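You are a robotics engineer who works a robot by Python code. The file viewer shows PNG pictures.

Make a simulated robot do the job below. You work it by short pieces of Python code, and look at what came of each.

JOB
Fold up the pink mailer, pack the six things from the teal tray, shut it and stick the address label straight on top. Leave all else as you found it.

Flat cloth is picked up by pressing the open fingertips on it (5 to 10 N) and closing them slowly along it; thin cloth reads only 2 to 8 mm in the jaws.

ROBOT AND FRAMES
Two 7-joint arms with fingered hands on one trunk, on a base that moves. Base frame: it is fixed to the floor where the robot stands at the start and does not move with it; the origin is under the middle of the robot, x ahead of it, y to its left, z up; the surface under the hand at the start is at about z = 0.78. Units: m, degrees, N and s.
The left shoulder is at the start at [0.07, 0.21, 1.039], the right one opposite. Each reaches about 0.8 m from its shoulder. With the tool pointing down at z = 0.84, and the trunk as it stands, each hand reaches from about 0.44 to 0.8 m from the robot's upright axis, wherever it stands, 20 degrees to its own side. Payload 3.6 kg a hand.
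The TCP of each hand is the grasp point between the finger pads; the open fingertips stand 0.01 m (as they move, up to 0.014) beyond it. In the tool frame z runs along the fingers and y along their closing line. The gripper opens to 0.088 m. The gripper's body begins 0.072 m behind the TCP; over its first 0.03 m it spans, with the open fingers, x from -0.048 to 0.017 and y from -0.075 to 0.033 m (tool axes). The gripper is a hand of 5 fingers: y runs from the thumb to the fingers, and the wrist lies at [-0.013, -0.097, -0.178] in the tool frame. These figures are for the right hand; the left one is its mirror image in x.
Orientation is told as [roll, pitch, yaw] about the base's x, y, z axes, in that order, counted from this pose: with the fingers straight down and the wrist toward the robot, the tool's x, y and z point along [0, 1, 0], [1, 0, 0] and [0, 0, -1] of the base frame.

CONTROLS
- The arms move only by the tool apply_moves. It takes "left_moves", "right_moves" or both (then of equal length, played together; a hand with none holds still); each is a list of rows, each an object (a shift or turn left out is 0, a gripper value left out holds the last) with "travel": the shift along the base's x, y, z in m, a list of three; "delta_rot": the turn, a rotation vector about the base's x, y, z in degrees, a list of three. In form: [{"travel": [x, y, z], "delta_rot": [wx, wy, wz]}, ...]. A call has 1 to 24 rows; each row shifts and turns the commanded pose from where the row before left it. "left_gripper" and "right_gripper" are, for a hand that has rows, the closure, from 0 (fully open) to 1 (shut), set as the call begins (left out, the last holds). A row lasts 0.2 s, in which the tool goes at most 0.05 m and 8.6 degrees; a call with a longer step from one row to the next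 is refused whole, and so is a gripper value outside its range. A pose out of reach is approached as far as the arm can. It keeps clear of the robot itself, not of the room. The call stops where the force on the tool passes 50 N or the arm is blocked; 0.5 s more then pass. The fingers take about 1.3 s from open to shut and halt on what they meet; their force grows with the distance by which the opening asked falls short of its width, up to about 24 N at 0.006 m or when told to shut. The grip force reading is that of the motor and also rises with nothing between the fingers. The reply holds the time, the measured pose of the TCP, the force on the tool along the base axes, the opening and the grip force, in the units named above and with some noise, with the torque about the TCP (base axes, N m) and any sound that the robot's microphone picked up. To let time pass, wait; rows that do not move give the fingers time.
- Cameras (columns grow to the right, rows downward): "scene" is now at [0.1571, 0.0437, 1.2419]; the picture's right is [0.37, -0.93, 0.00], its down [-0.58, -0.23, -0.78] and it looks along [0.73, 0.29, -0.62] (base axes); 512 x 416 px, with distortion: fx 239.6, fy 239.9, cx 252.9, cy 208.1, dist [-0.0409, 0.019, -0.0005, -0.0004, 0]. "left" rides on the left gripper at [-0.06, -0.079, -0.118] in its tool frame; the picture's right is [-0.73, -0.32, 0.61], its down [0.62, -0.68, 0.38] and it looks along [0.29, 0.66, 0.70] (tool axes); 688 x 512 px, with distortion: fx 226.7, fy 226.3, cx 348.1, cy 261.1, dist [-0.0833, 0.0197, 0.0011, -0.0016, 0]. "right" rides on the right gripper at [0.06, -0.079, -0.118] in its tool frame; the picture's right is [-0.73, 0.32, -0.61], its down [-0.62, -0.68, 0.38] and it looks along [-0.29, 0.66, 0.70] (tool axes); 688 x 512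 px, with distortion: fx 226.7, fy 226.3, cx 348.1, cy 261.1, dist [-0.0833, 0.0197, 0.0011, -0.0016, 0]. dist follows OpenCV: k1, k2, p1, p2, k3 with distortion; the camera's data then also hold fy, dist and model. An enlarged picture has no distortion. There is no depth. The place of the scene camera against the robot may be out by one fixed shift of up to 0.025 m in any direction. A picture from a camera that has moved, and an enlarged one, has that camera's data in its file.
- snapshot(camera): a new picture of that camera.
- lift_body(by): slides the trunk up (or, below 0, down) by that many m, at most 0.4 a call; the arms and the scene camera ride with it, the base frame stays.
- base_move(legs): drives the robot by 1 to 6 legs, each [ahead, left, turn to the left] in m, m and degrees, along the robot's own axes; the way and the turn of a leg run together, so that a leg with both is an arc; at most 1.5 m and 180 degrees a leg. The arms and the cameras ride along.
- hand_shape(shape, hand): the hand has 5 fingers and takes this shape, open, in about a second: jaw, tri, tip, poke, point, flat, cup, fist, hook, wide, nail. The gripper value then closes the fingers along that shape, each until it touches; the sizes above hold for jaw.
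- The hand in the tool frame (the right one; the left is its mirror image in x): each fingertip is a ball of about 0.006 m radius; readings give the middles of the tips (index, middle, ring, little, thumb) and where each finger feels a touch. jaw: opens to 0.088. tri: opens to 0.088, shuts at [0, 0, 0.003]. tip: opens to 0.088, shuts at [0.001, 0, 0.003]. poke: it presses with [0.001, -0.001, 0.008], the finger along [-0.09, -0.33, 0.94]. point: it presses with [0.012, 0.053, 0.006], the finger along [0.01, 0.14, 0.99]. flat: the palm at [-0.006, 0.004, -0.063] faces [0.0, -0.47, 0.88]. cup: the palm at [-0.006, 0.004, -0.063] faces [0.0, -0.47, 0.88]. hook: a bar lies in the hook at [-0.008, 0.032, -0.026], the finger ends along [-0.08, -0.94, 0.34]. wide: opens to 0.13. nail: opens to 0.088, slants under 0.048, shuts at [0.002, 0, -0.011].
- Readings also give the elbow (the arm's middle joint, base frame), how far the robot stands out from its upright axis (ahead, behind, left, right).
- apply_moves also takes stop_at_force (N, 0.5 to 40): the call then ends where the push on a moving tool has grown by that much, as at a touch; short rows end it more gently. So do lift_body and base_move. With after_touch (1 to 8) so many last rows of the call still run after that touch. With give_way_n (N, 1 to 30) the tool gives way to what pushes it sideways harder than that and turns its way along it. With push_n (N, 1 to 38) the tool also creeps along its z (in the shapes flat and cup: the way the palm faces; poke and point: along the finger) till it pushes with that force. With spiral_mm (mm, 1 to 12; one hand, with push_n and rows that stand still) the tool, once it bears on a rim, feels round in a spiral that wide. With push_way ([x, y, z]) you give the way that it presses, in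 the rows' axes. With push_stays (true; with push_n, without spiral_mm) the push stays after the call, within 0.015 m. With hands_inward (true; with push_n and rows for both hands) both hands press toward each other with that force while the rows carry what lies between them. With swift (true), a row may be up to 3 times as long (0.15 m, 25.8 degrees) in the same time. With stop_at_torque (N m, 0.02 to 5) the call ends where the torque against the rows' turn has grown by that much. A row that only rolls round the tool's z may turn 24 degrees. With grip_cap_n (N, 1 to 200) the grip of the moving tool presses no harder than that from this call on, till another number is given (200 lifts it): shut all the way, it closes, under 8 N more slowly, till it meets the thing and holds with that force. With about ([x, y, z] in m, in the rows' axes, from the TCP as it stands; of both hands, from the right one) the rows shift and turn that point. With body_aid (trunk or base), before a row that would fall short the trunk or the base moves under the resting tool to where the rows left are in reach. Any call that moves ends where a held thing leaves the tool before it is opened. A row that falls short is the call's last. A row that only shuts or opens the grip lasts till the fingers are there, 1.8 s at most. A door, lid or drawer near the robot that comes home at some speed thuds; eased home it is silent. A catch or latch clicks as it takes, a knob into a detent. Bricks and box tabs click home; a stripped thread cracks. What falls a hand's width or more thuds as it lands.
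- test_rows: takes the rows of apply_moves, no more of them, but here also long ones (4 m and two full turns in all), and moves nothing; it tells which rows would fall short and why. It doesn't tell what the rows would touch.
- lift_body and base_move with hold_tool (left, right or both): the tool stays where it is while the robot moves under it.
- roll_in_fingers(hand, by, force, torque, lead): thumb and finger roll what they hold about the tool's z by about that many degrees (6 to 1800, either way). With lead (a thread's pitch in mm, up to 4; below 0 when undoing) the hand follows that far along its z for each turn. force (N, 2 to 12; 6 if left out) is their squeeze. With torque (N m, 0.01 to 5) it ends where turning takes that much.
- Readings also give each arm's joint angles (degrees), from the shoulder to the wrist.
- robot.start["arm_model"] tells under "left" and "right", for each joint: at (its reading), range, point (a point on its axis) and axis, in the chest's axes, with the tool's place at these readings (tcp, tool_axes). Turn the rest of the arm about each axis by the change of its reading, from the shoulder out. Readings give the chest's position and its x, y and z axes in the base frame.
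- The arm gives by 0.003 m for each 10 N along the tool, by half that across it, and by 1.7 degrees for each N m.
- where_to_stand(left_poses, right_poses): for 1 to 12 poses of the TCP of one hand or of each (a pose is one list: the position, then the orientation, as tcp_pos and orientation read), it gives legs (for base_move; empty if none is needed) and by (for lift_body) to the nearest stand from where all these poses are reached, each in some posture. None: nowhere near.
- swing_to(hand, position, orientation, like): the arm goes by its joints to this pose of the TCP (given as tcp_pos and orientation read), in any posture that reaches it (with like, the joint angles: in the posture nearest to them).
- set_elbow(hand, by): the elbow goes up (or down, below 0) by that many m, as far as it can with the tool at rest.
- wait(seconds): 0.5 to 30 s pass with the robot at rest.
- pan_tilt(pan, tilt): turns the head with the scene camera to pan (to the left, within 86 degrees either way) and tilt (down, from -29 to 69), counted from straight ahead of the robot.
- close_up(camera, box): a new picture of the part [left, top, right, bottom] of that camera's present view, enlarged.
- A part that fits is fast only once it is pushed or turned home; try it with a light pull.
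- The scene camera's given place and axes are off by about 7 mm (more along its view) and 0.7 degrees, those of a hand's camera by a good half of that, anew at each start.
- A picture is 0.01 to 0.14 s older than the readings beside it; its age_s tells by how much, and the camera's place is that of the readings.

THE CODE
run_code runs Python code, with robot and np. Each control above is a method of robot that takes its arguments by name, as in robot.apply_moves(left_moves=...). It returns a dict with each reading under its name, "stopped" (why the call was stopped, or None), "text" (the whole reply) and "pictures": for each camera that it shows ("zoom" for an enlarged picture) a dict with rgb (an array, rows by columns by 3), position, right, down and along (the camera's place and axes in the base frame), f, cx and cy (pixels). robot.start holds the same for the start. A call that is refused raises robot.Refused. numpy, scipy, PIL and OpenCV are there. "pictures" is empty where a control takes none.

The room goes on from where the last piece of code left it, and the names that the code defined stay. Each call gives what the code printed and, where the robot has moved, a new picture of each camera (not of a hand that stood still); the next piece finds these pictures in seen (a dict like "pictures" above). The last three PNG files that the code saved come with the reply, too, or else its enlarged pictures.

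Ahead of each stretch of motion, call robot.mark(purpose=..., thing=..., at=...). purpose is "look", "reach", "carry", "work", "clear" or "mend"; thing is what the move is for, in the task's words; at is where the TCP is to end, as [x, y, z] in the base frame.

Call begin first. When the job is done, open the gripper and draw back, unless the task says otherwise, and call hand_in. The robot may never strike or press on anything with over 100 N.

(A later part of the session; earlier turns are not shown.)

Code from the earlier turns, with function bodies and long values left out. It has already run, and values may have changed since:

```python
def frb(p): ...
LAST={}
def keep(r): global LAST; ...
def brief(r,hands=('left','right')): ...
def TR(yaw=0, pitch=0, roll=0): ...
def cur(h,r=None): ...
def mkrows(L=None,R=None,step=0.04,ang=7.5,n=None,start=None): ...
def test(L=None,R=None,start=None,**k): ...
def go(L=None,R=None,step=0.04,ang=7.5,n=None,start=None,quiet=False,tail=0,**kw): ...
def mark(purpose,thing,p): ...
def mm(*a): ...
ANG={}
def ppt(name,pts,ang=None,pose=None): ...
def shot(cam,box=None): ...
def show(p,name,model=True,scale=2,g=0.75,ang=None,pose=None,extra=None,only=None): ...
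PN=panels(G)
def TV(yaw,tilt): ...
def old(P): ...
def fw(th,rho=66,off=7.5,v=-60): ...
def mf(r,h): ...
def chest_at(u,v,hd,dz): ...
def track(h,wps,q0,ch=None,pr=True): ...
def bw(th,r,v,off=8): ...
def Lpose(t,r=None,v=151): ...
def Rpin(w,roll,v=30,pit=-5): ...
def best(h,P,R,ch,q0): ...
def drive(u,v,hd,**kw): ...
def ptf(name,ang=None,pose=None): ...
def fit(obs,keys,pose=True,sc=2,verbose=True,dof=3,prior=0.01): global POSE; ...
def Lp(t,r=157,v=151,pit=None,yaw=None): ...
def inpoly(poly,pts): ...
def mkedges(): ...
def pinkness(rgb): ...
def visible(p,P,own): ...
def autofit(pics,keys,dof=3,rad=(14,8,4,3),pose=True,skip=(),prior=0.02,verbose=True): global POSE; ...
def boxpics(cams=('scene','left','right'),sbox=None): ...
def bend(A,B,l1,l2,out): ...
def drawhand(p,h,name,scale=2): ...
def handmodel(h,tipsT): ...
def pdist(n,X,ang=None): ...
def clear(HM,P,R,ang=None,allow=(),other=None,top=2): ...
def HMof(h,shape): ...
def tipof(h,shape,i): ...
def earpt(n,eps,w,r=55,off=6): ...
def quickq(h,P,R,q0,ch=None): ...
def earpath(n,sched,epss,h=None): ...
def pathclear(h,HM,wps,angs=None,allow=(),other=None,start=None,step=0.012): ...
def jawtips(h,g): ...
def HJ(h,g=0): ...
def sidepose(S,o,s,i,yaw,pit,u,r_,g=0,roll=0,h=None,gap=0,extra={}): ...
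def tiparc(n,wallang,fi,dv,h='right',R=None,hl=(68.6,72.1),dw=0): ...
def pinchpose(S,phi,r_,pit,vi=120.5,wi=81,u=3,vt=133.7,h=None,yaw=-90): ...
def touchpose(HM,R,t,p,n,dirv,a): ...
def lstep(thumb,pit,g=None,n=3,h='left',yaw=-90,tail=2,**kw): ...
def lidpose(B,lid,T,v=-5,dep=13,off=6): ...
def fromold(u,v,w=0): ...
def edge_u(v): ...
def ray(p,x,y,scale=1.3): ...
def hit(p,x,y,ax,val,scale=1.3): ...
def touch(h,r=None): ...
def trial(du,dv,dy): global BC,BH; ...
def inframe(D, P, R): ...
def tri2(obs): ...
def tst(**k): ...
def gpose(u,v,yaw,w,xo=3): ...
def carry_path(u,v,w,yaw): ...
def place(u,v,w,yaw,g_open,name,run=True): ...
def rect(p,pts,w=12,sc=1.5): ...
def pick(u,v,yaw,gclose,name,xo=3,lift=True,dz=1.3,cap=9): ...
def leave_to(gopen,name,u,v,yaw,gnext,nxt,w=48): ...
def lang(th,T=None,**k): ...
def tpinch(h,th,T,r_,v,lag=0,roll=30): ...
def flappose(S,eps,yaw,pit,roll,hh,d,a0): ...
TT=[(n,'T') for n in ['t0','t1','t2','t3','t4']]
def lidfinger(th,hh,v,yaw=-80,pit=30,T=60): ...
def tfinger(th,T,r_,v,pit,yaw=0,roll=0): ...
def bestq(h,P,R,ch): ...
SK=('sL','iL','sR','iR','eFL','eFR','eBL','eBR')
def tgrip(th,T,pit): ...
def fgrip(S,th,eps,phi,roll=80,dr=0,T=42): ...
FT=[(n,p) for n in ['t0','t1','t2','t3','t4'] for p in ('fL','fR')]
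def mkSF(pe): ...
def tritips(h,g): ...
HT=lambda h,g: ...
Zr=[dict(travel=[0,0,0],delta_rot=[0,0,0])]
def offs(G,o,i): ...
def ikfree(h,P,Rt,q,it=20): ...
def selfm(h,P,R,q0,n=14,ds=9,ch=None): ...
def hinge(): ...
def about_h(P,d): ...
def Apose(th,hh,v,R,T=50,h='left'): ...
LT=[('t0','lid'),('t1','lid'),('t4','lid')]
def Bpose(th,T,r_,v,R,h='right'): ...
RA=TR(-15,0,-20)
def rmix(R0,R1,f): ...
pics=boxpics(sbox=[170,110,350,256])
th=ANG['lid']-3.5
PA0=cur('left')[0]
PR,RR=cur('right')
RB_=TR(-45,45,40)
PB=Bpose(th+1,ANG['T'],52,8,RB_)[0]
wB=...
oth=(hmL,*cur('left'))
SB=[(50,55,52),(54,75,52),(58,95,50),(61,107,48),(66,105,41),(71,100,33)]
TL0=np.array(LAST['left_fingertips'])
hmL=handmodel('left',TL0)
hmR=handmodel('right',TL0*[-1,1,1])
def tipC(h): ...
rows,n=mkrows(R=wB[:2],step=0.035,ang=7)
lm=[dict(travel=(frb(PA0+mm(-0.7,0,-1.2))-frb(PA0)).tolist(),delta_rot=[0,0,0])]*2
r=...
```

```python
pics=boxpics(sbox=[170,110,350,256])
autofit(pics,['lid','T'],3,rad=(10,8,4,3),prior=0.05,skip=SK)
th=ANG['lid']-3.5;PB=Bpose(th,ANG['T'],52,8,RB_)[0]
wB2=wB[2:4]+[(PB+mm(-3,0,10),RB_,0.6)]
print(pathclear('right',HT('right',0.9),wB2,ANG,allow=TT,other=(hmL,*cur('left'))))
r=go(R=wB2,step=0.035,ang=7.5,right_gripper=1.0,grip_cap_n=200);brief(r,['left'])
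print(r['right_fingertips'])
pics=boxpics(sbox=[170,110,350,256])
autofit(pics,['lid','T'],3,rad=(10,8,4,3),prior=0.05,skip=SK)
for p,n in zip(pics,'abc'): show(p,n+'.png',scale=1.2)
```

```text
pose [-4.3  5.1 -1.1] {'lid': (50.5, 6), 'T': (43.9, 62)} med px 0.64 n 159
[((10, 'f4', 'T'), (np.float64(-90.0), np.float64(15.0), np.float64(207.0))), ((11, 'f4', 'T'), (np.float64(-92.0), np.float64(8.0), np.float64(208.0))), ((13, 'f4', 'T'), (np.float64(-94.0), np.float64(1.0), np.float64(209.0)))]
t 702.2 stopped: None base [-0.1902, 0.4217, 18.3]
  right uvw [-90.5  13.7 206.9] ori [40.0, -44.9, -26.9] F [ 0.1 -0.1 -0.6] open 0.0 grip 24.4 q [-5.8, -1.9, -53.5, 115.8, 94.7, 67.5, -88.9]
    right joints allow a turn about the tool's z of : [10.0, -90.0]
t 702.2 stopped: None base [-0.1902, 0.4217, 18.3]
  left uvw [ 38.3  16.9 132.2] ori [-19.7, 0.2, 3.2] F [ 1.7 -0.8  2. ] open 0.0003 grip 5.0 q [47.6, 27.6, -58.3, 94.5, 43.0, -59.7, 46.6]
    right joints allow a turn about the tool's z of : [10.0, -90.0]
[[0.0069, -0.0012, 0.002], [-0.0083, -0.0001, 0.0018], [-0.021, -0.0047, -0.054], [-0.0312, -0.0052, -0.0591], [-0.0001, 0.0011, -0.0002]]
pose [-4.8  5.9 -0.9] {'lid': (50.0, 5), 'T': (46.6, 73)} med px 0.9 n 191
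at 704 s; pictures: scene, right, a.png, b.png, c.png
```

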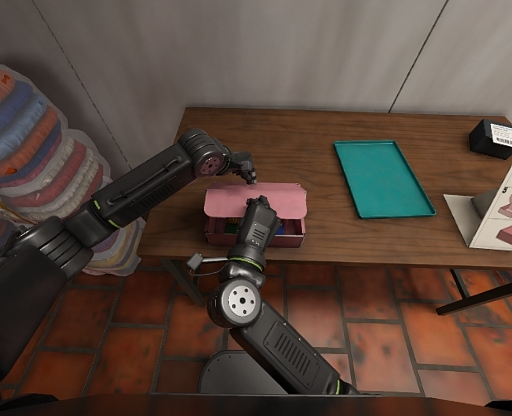

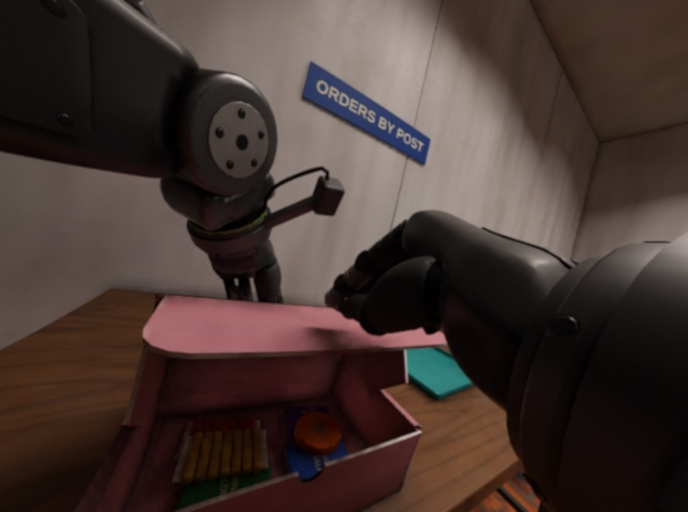

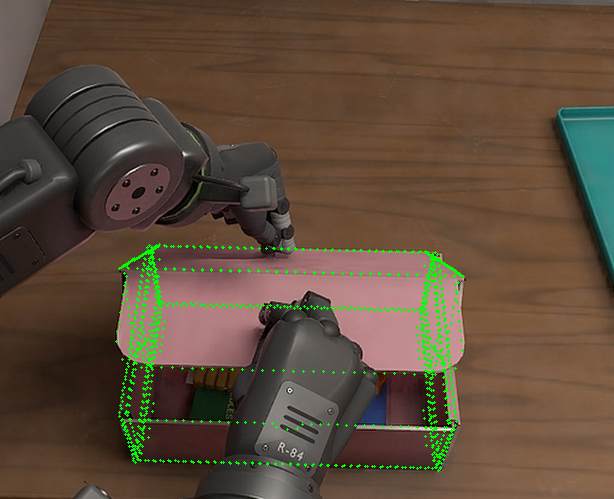

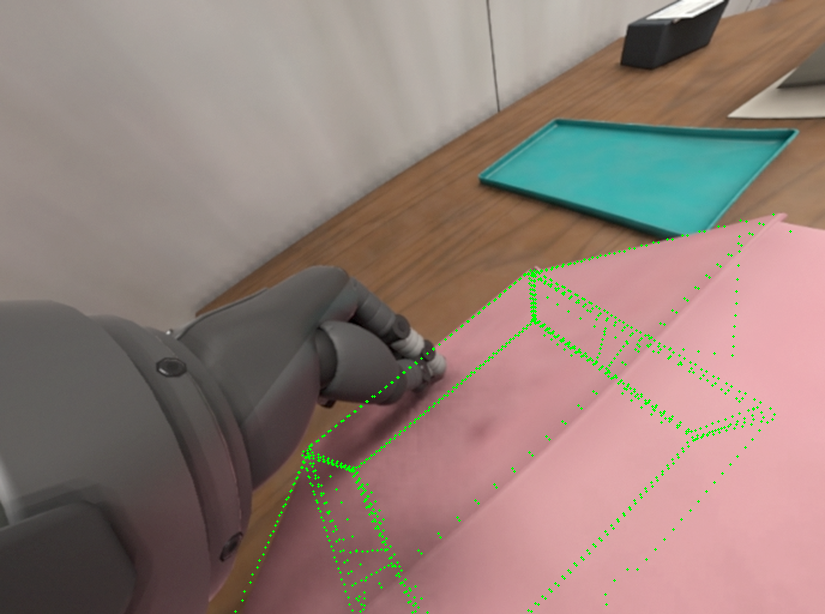

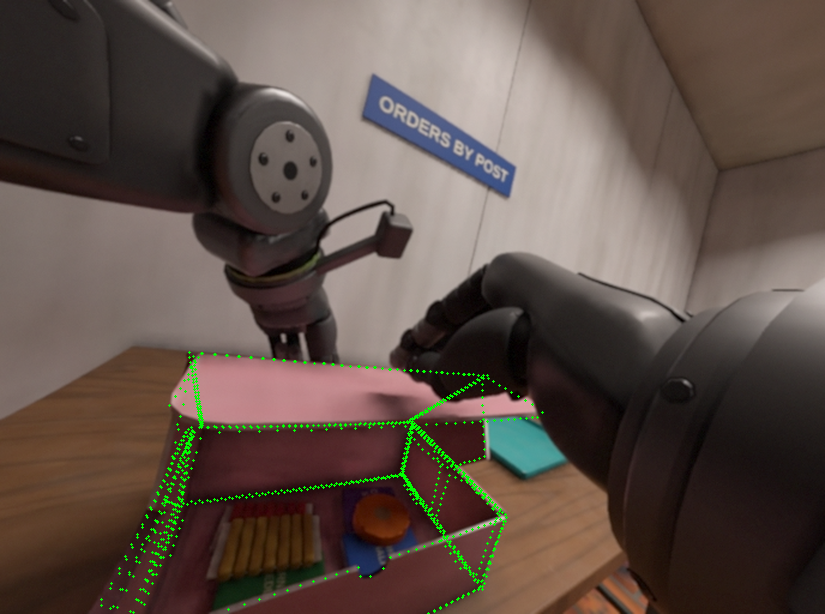

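```python
H0,HA=hinge();th0=ANG['lid']-3.5;PA0,RA0=cur('left')
S1=[(47,48,52),(49,58,52),(52,72,52),(55,87,51),(57.5,98,50),(59,106,48)]
wl=[(about_h(PA0,t-th0),RA0) for t,_,_ in S1];wr=[Bpose(t,T_,r_,8,RB_)[:2] for t,T_,r_ in S1]
def sync(wl,wr,step=0.007,ang=4):
    # rows that keep both hands in step, waypoint by waypoint
    L=[];R=[];sl=cur('left');sr=cur('right')
    for a,b in zip(wl,wr):
        rows,n=mkrows(L=[a],R=[b],step=step,ang=ang,start={'left':sl,'right':sr});L+=rows['left_moves'];R+=rows['right_moves'];sl=a[:2];sr=b[:2]
    return L,R
Lr,Rr_=sync(wl,wr,0.008);print(len(Lr))
mark('work','tuck flap of the lid',wr[-1][0])
r=keep(robot.apply_moves(left_moves=Lr+Zr*2,right_moves=Rr_+Zr*2));brief(r,['left','right'])
ANG.update(lid=62.5,T=104)
pics=boxpics(sbox=[170,130,350,276])
autofit(pics,['lid','T'],3,rad=(10,8,4,3),prior=0.05,skip=SK)
for p,n in zip(pics,'abc'): show(p,n+'.png',scale=1.4)
```

```text
14
t 708.1 stopped: None base [-0.1903, 0.4217, 18.3]
  left uvw [ 25.6  16.2 121. ] ori [-19.7, 0.2, 3.3] F [ 1.3 -0.4  1.6] open 0.0003 grip 14.0 q [45.7, 28.2, -58.6, 96.0, 41.2, -59.2, 47.8]
  right uvw [-76.7  15.4 116.4] ori [40.0, -44.9, -26.9] F [-3.7 -0.8  0.3] open 0.0 grip 24.2 q [-3.7, 0.5, -53.0, 98.7, 90.4, 67.2, -69.5]
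    left_mean force : [1.76, 0.49, 2.14]
    right_mean force : [-2.83, -1.11, 1.07]
    left joints allow a turn about the tool's z of : [100.0, -120.0]
    right joints allow a turn about the tool's z of : [20.0, -110.0]
pose [-1.4  4.7 -0.4] {'lid': (66.0, 4), 'T': (96.1, 72)} med px 0.64 n 120
at 710 s; pictures: scene, right, left, a.png, b.png, c.png
```

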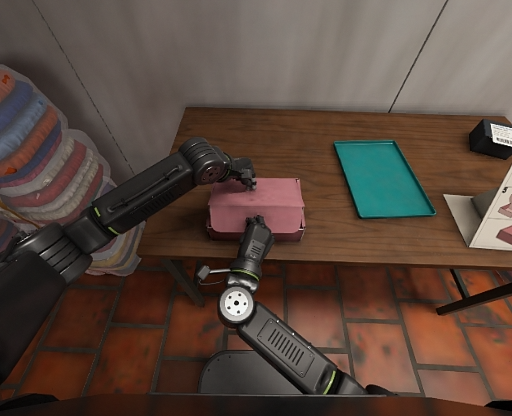

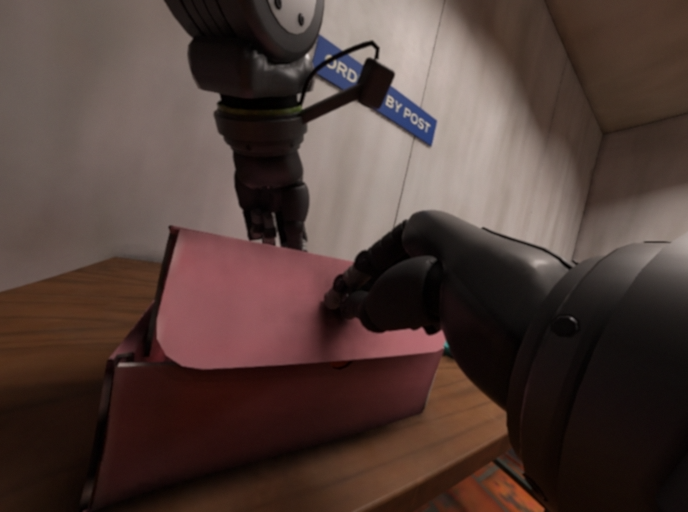

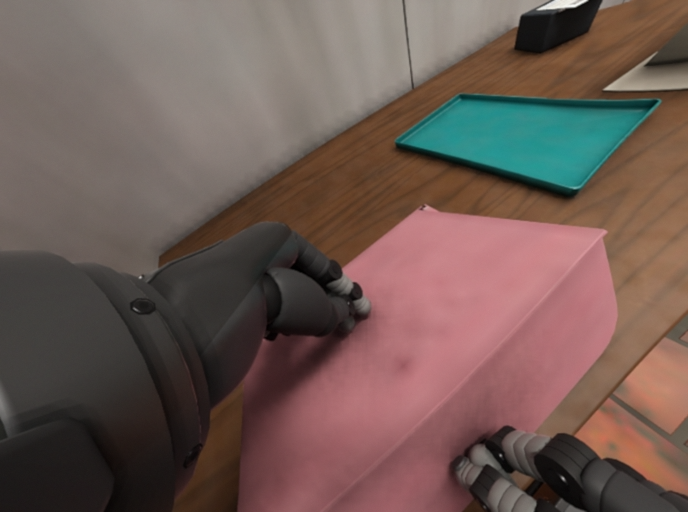

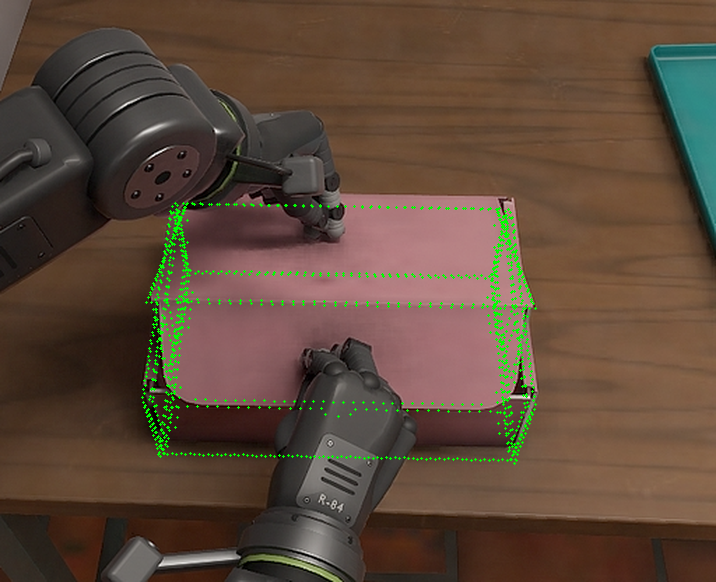

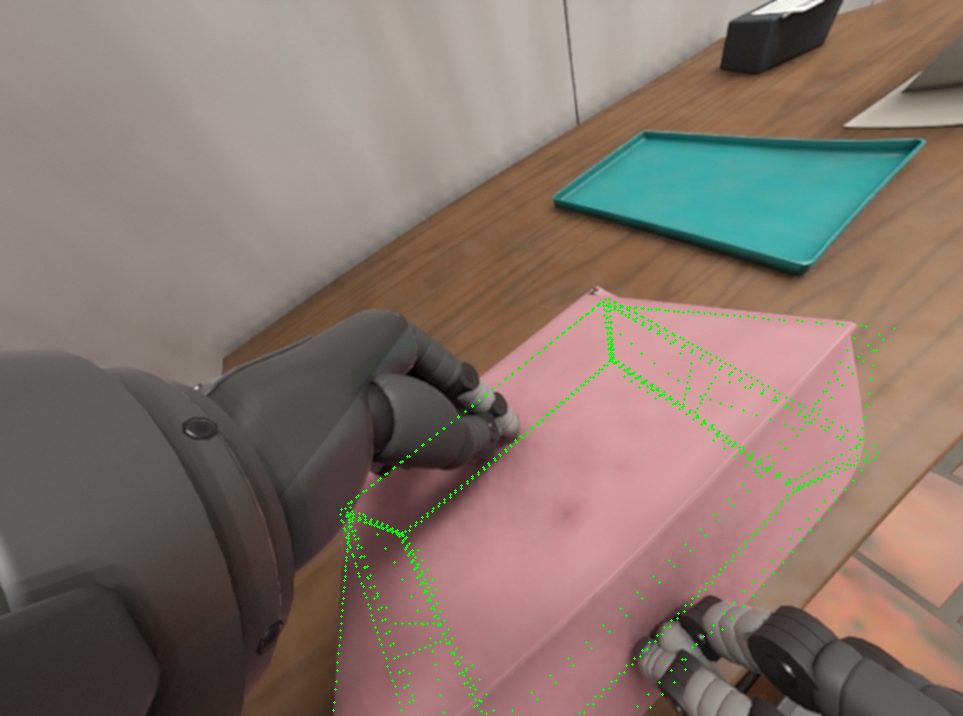

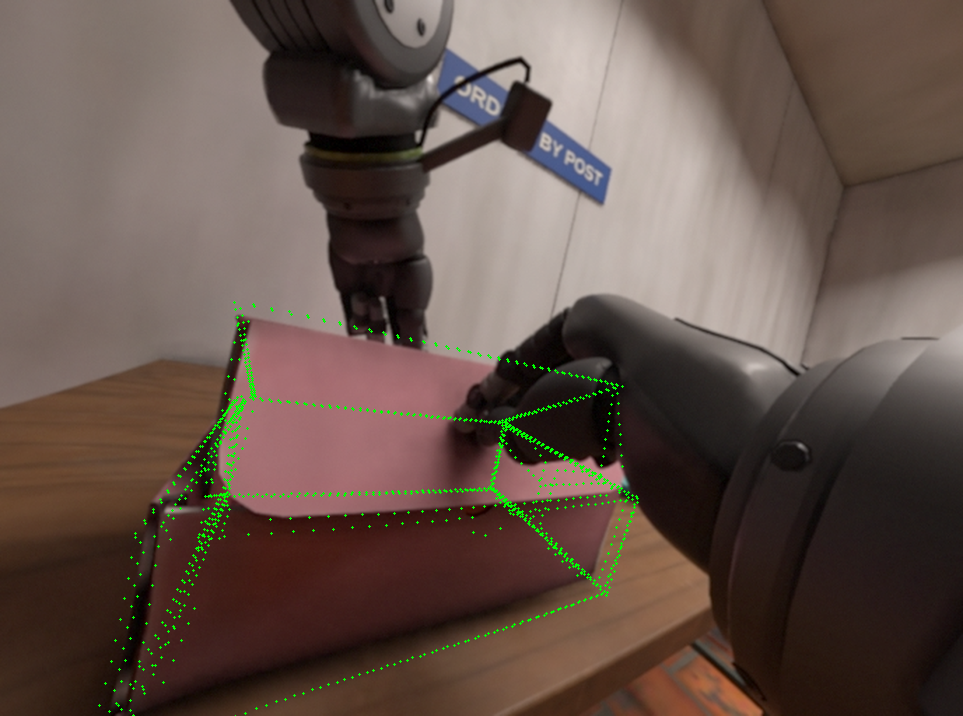

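```python
POSE=np.array([10.,5,0.]);ANG.update(lid=69,T=92)
autofit(pics,['lid','T'],3,rad=(14,8,4,3),prior=0.05,skip=SK)
zr=shot('right',[90,300,270,435])
show(pics[0],'a.png',scale=1.4,only=['F','lid','T','oL','oR']);show(pics[2],'c.png',scale=1.4,only=['F','lid','T','oL','oR']);show(zr,'b.png',scale=1.2,model=False,g=0.6)
print(ppt('T',[(319+76,0,-2.8),(319,0,-2.8)])*1000,ppt('F',PN['F'][3])[[2,6]]*1000)
```

```text
pose [ 9.   4.8 -0.4] {'lid': (67.7, 7), 'T': (87.4, 80)} med px 0.85 n 136
[[-85.50446434   5.44694751  80.4351261 ]
 [-49.31066424   5.19709182 147.2628629 ]] [[-75.66012087  16.37925141  76.33443694]
 [-75.81198926  -5.6202244   76.33443694]]
at 711 s; pictures: a.png, c.png, b.png
```

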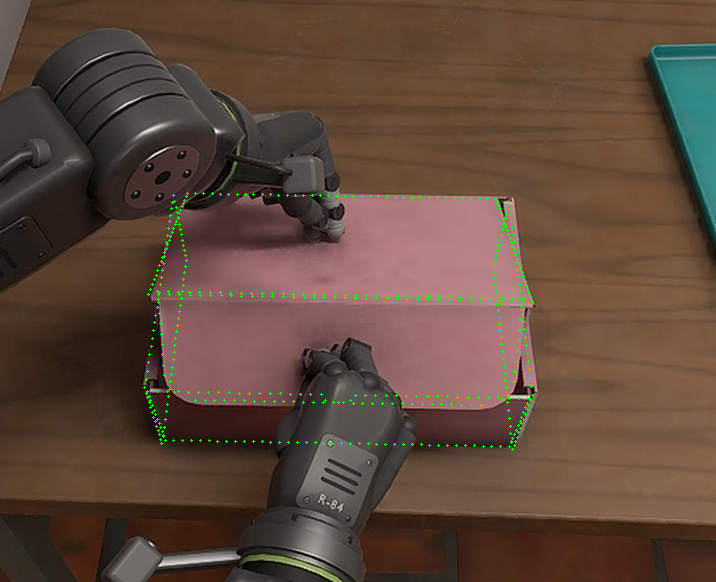

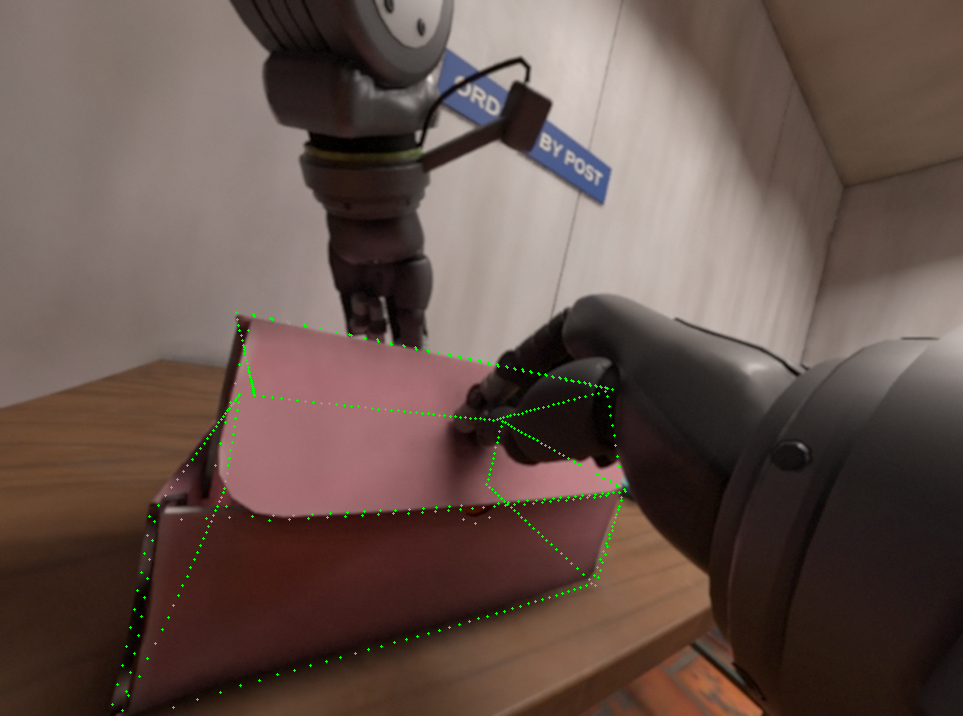

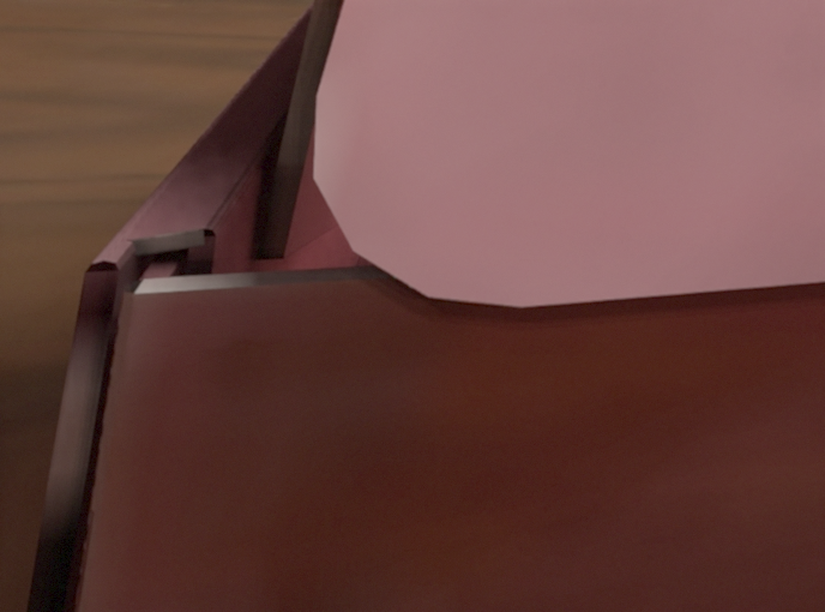

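```python
th=ANG['lid']-3.5;PA0,RA0=cur('left');PB0,RB0=cur('right')
def local(n,P):
    R,t=ptf(n);return (P*1000-t)@R
print('A in lid',local('lid',PA0)-[160,0,0],'B in T',local('T',PB0)-[319,0,0])
la=local('lid',PA0);lb=local('T',PB0)
def Aat(t,hh,dz=0): return ppt('lid',[(160+hh,la[1],la[2]+dz)],lang(t,90,fL=90,fR=90))[0]
print((Aat(th,la[0]-160)-PA0)*1000)
hB=lb[0]-319
S2=[(63.5,76,hB+3,la[0]-160),(61.5,65,hB+7,72),(59.5,62,hB+8,56),(58.5,62,hB+8,42)]
dB=PB0-Bpose(th,ANG['T'],hB+1,8,RB_)[0];print('dB',dB*1000)
wl=[(Aat(t,hh),RA0) for t,_,_,hh in S2];wr=[(Bpose(t,T_,r_,8,RB_)[0],RB_) for t,T_,r_,_ in S2]
print([(w[0]*1000).round(0) for w in wl],[(w[0]*1000).round(0) for w in wr])
print(clear(hmL,wl[-1][0],RA0,lang(58.5,62,fL=90,fR=90),allow=LT,top=3))
Lr,Rr_=sync(wl,wr,0.008);print(len(Lr),tst(L=wl,R=wr))
mark('mend','tuck flap of the lid',wr[-1][0])
r=keep(robot.apply_moves(left_moves=Lr+Zr*2,right_moves=Rr_+Zr*2));brief(r,['left','right'])
ANG.update(lid=61,T=63)
pics=boxpics(sbox=[170,130,350,276])
autofit(pics,['lid','T'],3,rad=(14,8,4,3),prior=0.05,skip=SK)
for p,n in zip(pics,'abc'): show(p,n+'.png',scale=1.3,only=['F','lid','T','oL','oR'])
print('A in lid',local('lid',cur('left')[0])-[160,0,0],'B in T',local('T',cur('right')[0])-[319,0,0])
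```

```text
A in lid [ 81.65346101  11.5423568  -10.32339543] B in T [ 40.23289578  10.02096793 -12.19673621]
[ 3.81639165e-14 -3.46944695e-15 -1.38777878e-14]
dB [-1.4062241   1.9990408   0.93641381]
[array([ 26.,  16., 122.]), array([ 36.,  16., 120.]), array([ 52.,  16., 113.]), array([ 64.,  16., 107.])] [array([-82.,  13., 122.]), array([-89.,  14., 134.]), array([-89.,  14., 142.]), array([-88.,  13., 145.])]
[(10, 'f4', 'lid'), (29, 'f1', 'B'), (53, 'wrist', 'T')]
9 every row is in reach
t 714.4 stopped: None base [-0.1903, 0.4217, 18.3]
  left uvw [ 63.7  14.9 108.1] ori [-19.7, 0.0, 3.2] F [0.2 0.2 0.4] open 0.0003 grip 23.7 q [48.1, 24.0, -58.7, 84.5, 44.2, -54.6, 41.3]
  right uvw [-86.5  15.4 144.2] ori [39.9, -45.0, -26.5] F [ 0.1 -0.4  0. ] open 0.0 grip 24.3 q [-5.6, 0.6, -53.3, 105.5, 91.3, 66.8, -75.7]
    left_mean force : [0.26, 0.3, 0.89]
    right_mean force : [0.27, -0.14, -0.07]
    left joints allow a turn about the tool's z of : [80.0, -100.0]
    right joints allow a turn about the tool's z of : [20.0, -110.0]
pose [15.   5.4  0.3] {'lid': (67.0, 7), 'T': (47.2, 73)} med px 0.88 n 154
A in lid [ 47.12592527   9.27852484 -12.19389935] B in T [ 43.82470649  10.41273709 -13.34398655]
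at 715 s; pictures: scene, right, left, a.png, b.png, c.png
```

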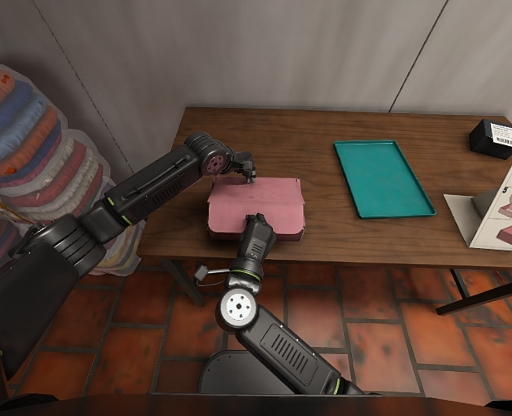

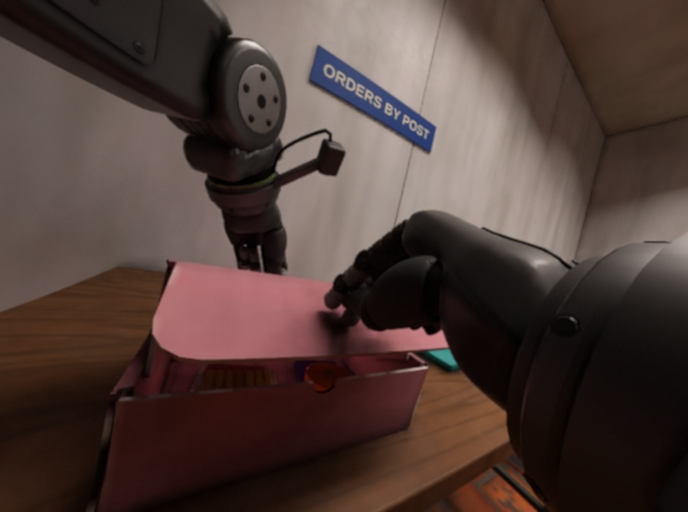

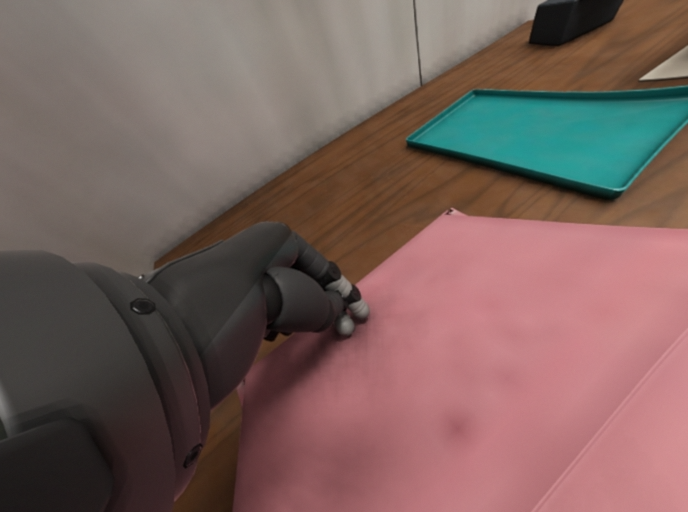

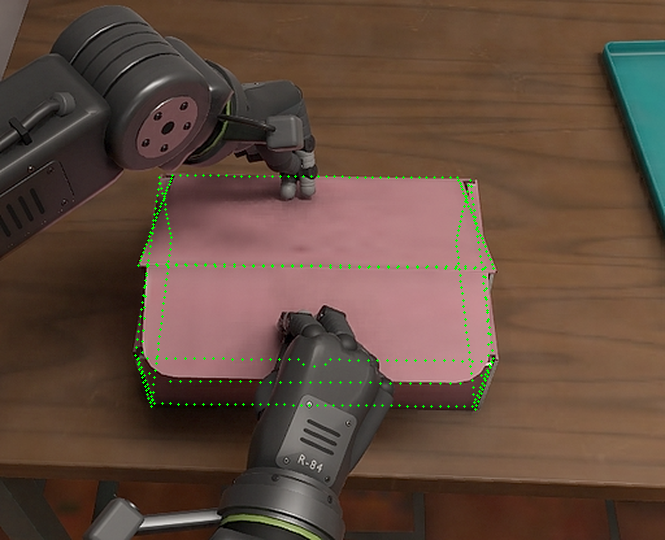

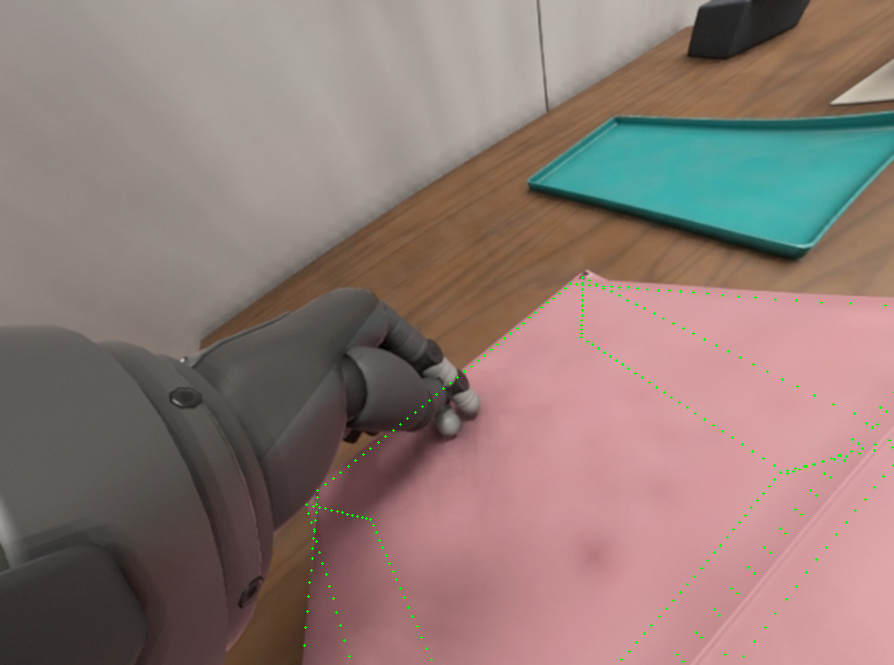

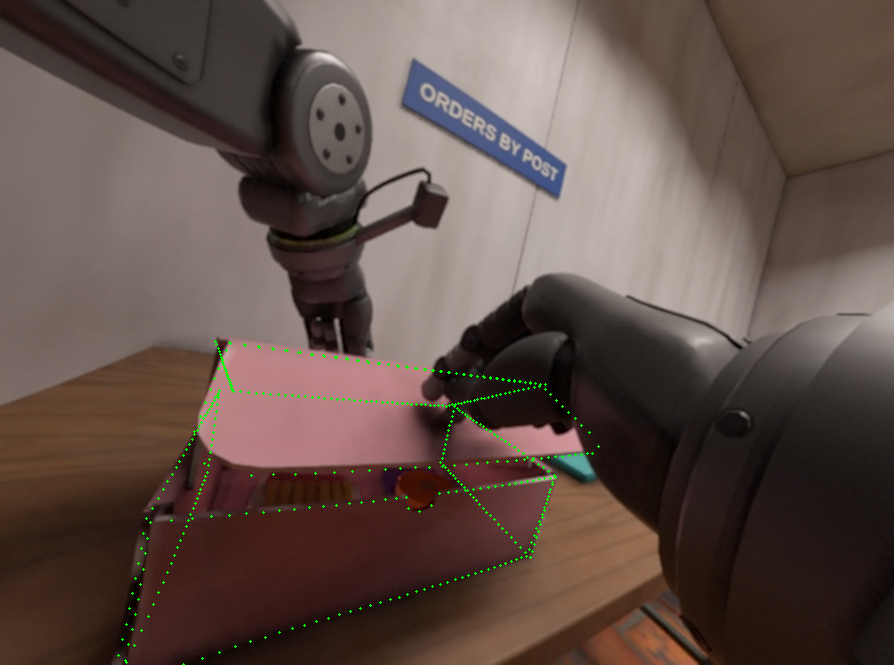

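```python
la=local('lid',cur('left')[0]);print(LAST['left_fingertips'])
wl=[(Aat(56.5,44),RA0)];wr=[(Bpose(57,52,50,8,RB_)[0]+mm(0,0,2),RB_)]
print(wl[0][0]*1000,wr[0][0]*1000)
r=go(L=wl,R=wr,step=0.007,tail=3)
ANG.update(lid=63,T=50)
pics=boxpics(sbox=[170,130,350,276])
autofit(pics,['lid','T'],3,rad=(14,8,4,3),prior=0.05,skip=SK)
for p,n in zip(pics,'abc'): show(p,n+'.png',scale=1.3,only=['F','lid','T','oL','oR'])
print('A in lid',local('lid',cur('left')[0])-[160,0,0],'B in T',local('T',cur('right')[0])-[319,0,0])
```

```text
[[-0.0048, -0.0026, 0.0007], [0.0074, -0.0091, -0.0032], [0.0228, -0.0037, -0.0541], [0.0313, -0.0049, -0.0577], [0.001, 0.0141, -0.0054]]
[ 70.35339035  14.9565206  110.62270421] [-83.72477911  13.01734154 160.2087763 ]
t 716.7 stopped: None base [-0.1903, 0.4217, 18.3]
  left uvw [ 71.4  15.1 109.1] ori [-19.7, 0.0, 3.2] F [ 0.1  0.5 -0.8] open 0.0003 grip 24.2 q [48.9, 23.5, -58.5, 82.8, 45.2, -54.4, 40.1]
  right uvw [-83.3  14.  159.7] ori [39.9, -45.0, -26.5] F [0.8 0.2 0.3] open 0.0 grip 24.0 q [-5.5, 0.3, -52.6, 108.2, 92.8, 66.2, -79.1]
    left_mean force : [-0.27, 0.18, 0.07]
    right_mean force : [0.01, -0.19, 0.09]
    left joints allow a turn about the tool's z of : [80.0, -100.0]
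    right joints allow a turn about the tool's z of : [10.0, -100.0]
pose [15.7  4.7 -0.3] {'lid': (63.9, 5), 'T': (43.9, 76)} med px 1.05 n 162
A in lid [ 42.23147042  10.70854319 -13.8766314 ] B in T [ 44.61337612   8.72621837 -16.5580649 ]
at 718 s; pictures: scene, right, left, a.png, b.png, c.png
```

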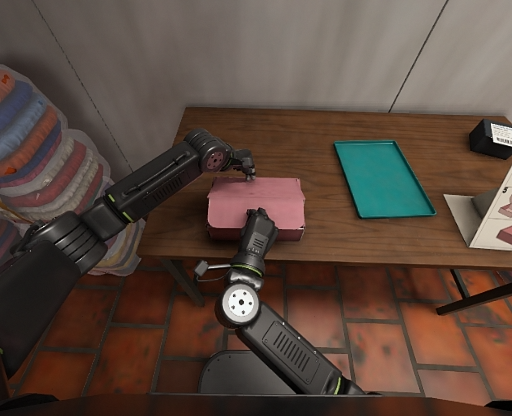

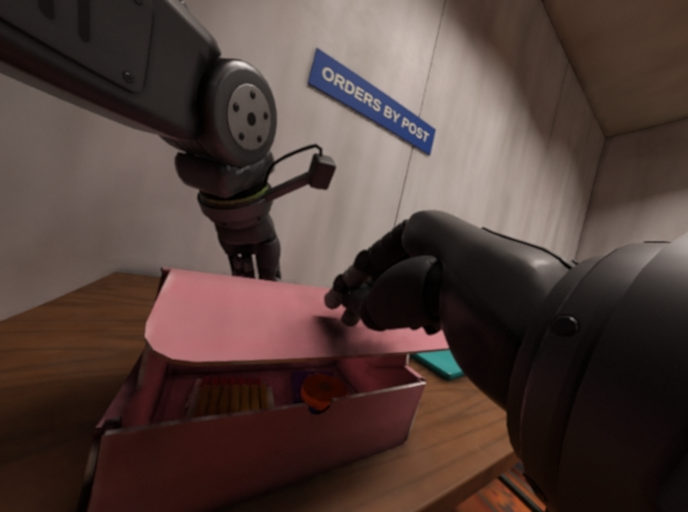

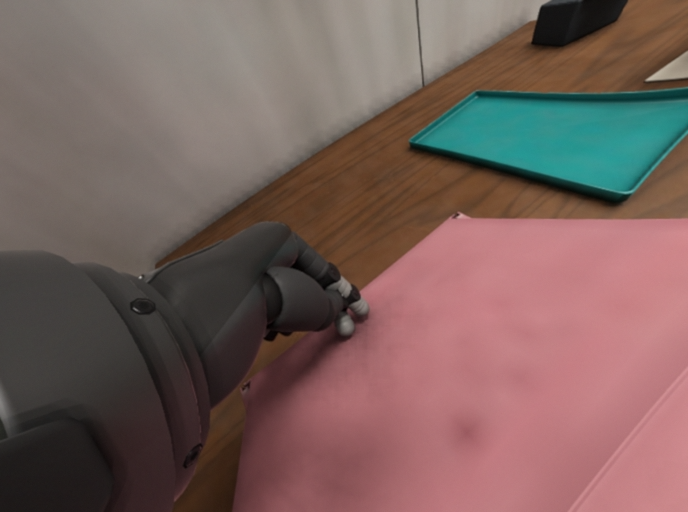

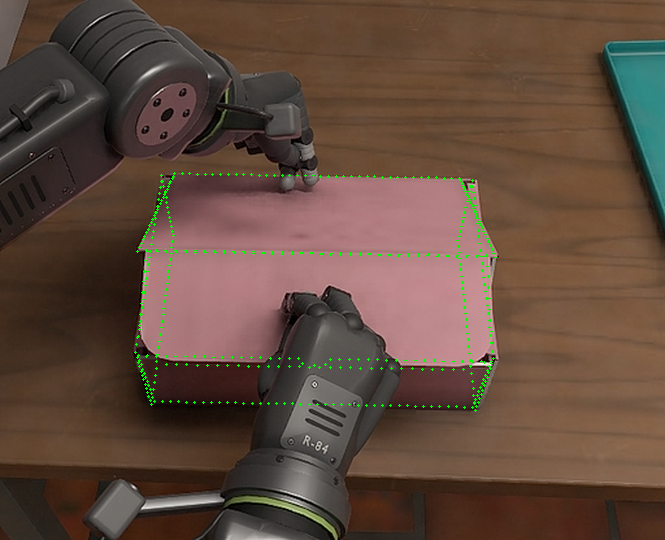

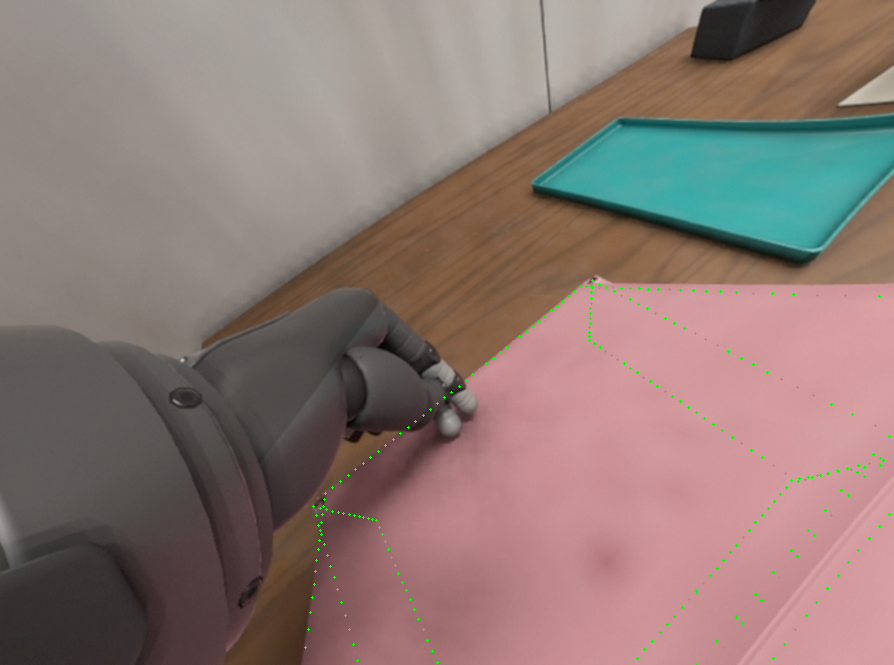

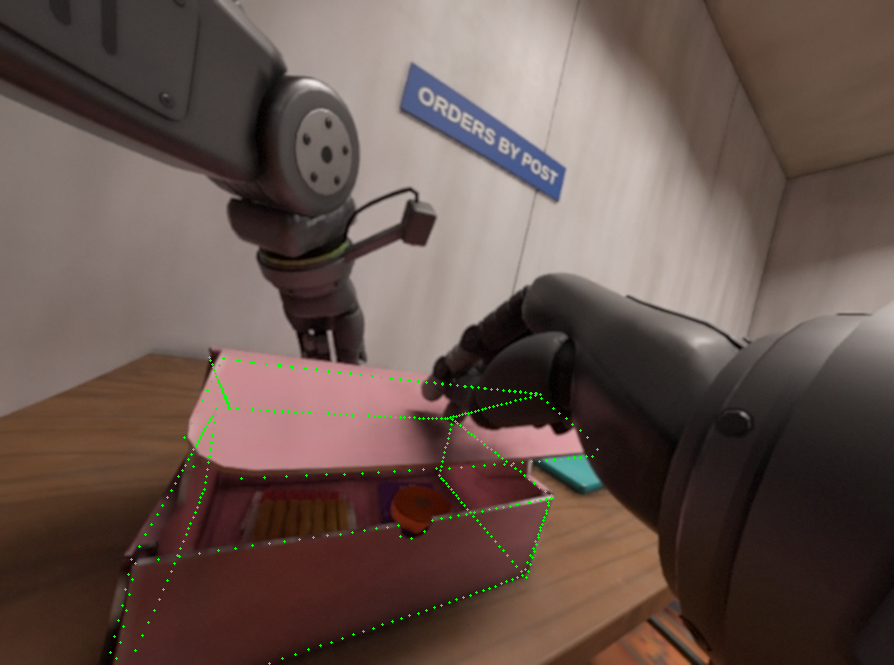

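```python
ANG['lid']=63.0
def tipsT(h): return np.array(LAST[h+'_fingertips'])
hmL=handmodel('left',tipsT('left'));hmR=handmodel('right',tipsT('right'))
def tipC(h): return tipsT(h)[:2].mean(0)
print(tipsT('left')*1000,tipsT('right')*1000)
PA0,RA0=cur('left')
print([ (local('lid',PA0+RA0@t)-[160,0,0]).round(1) for t in tipsT('left')[[0,1,4]]])
S3=[(59,55,52),(59,68,52),(59,81,52),(59,93,51),(59,101,51)]
n59=np.array([np.cos(np.radians(59)),0,np.sin(np.radians(59))])
wl=[(PA0-n59*0.0004*min(i+1,4),RA0) for i in range(len(S3))];wr=[(Bpose(t,T_,r_,8,RB_)[0],RB_) for t,T_,r_ in S3]
print([(w[0]*1000).round(0) for w in wr])
Lr,Rr_=sync(wl,wr,0.007)
mark('work','tuck flap of the lid',wr[-1][0])
r=keep(robot.apply_moves(left_moves=Lr+Zr*3,right_moves=Rr_+Zr*3));brief(r,['left','right'])
ANG.update(lid=64,T=94);POSE=POSE+[3,0,0]
pics=boxpics(sbox=[170,130,350,276])
autofit(pics,['lid','T'],3,rad=(14,8,4,3),prior=0.05,skip=SK)
for p,n in zip(pics,'abc'): show(p,n+'.png',scale=1.3,only=['F','lid','T','oL','oR'])
print('A in lid',local('lid',cur('left')[0])-[160,0,0],'B in T',local('T',cur('right')[0])-[319,0,0])
print(ppt('T',[(319+76,0,-2.8),(319,0,-2.8)])*1000,ppt('F',PN['F'][3])[[2,6]]*1000)
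```

```text
[[ -7.7  -0.3   2.9]
 [  8.9  -8.3  -2.3]
 [ 20.8  -4.7 -51. ]
 [ 30.3  -6.3 -56.2]
 [  0.   12.8  -4.8]] [[  7.5  -2.6   3. ]
 [ -8.   -6.1  -2.3]
 [-21.1  -3.9 -55.2]
 [-31.1  -4.7 -58.6]
 [ -0.8   7.4  -1.9]]
[array([ 44.4,   2.8, -11.9]), array([46.9, 21.7, -9.6]), array([ 33.7,   9. , -23.6])]
[array([-83.,  11., 149.]), array([-79.,  11., 137.]), array([-73.,  11., 128.]), array([-65.,  11., 122.]), array([-60.,  11., 118.])]
t 722.0 stopped: None base [-0.1902, 0.4218, 18.3]
  left uvw [ 70.7  15.3 109. ] ori [-19.9, 0.3, 3.2] F [ 1.  -1.2  1.4] open 0.0003 grip 24.0 q [49.1, 23.3, -58.5, 82.4, 45.7, -54.6, 39.8]
  right uvw [-62.6   8.1 118.8] ori [39.8, -44.8, -26.8] F [-4.8  1.9  1.4] open 0.0 grip 24.1 q [-2.2, 0.9, -51.5, 99.0, 92.5, 65.8, -70.7]
    left_mean force : [1.71, 0.58, 1.75]
    right_mean force : [-3.51, -0.77, 1.61]
    left joints allow a turn about the tool's z of : [80.0, -100.0]
    right joints allow a turn about the tool's z of : [20.0, -110.0]
pose [22.4  4.   0.1] {'lid': (65.9, 6), 'T': (84.0, 60)} med px 0.77 n 118
A in lid [ 48.17735562  11.19263356 -11.89184958] B in T [43.51866342  4.34983165 -8.64645723]
[[-75.75075202   3.77219372  88.48108398]
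 [-33.64423965   3.85870314 151.75061955]] [[-62.36328257  14.799722    76.33443694]
 [-62.31808283  -7.20023157  76.33443694]]
at 723 s; pictures: scene, right, a.png, b.png, c.png
```

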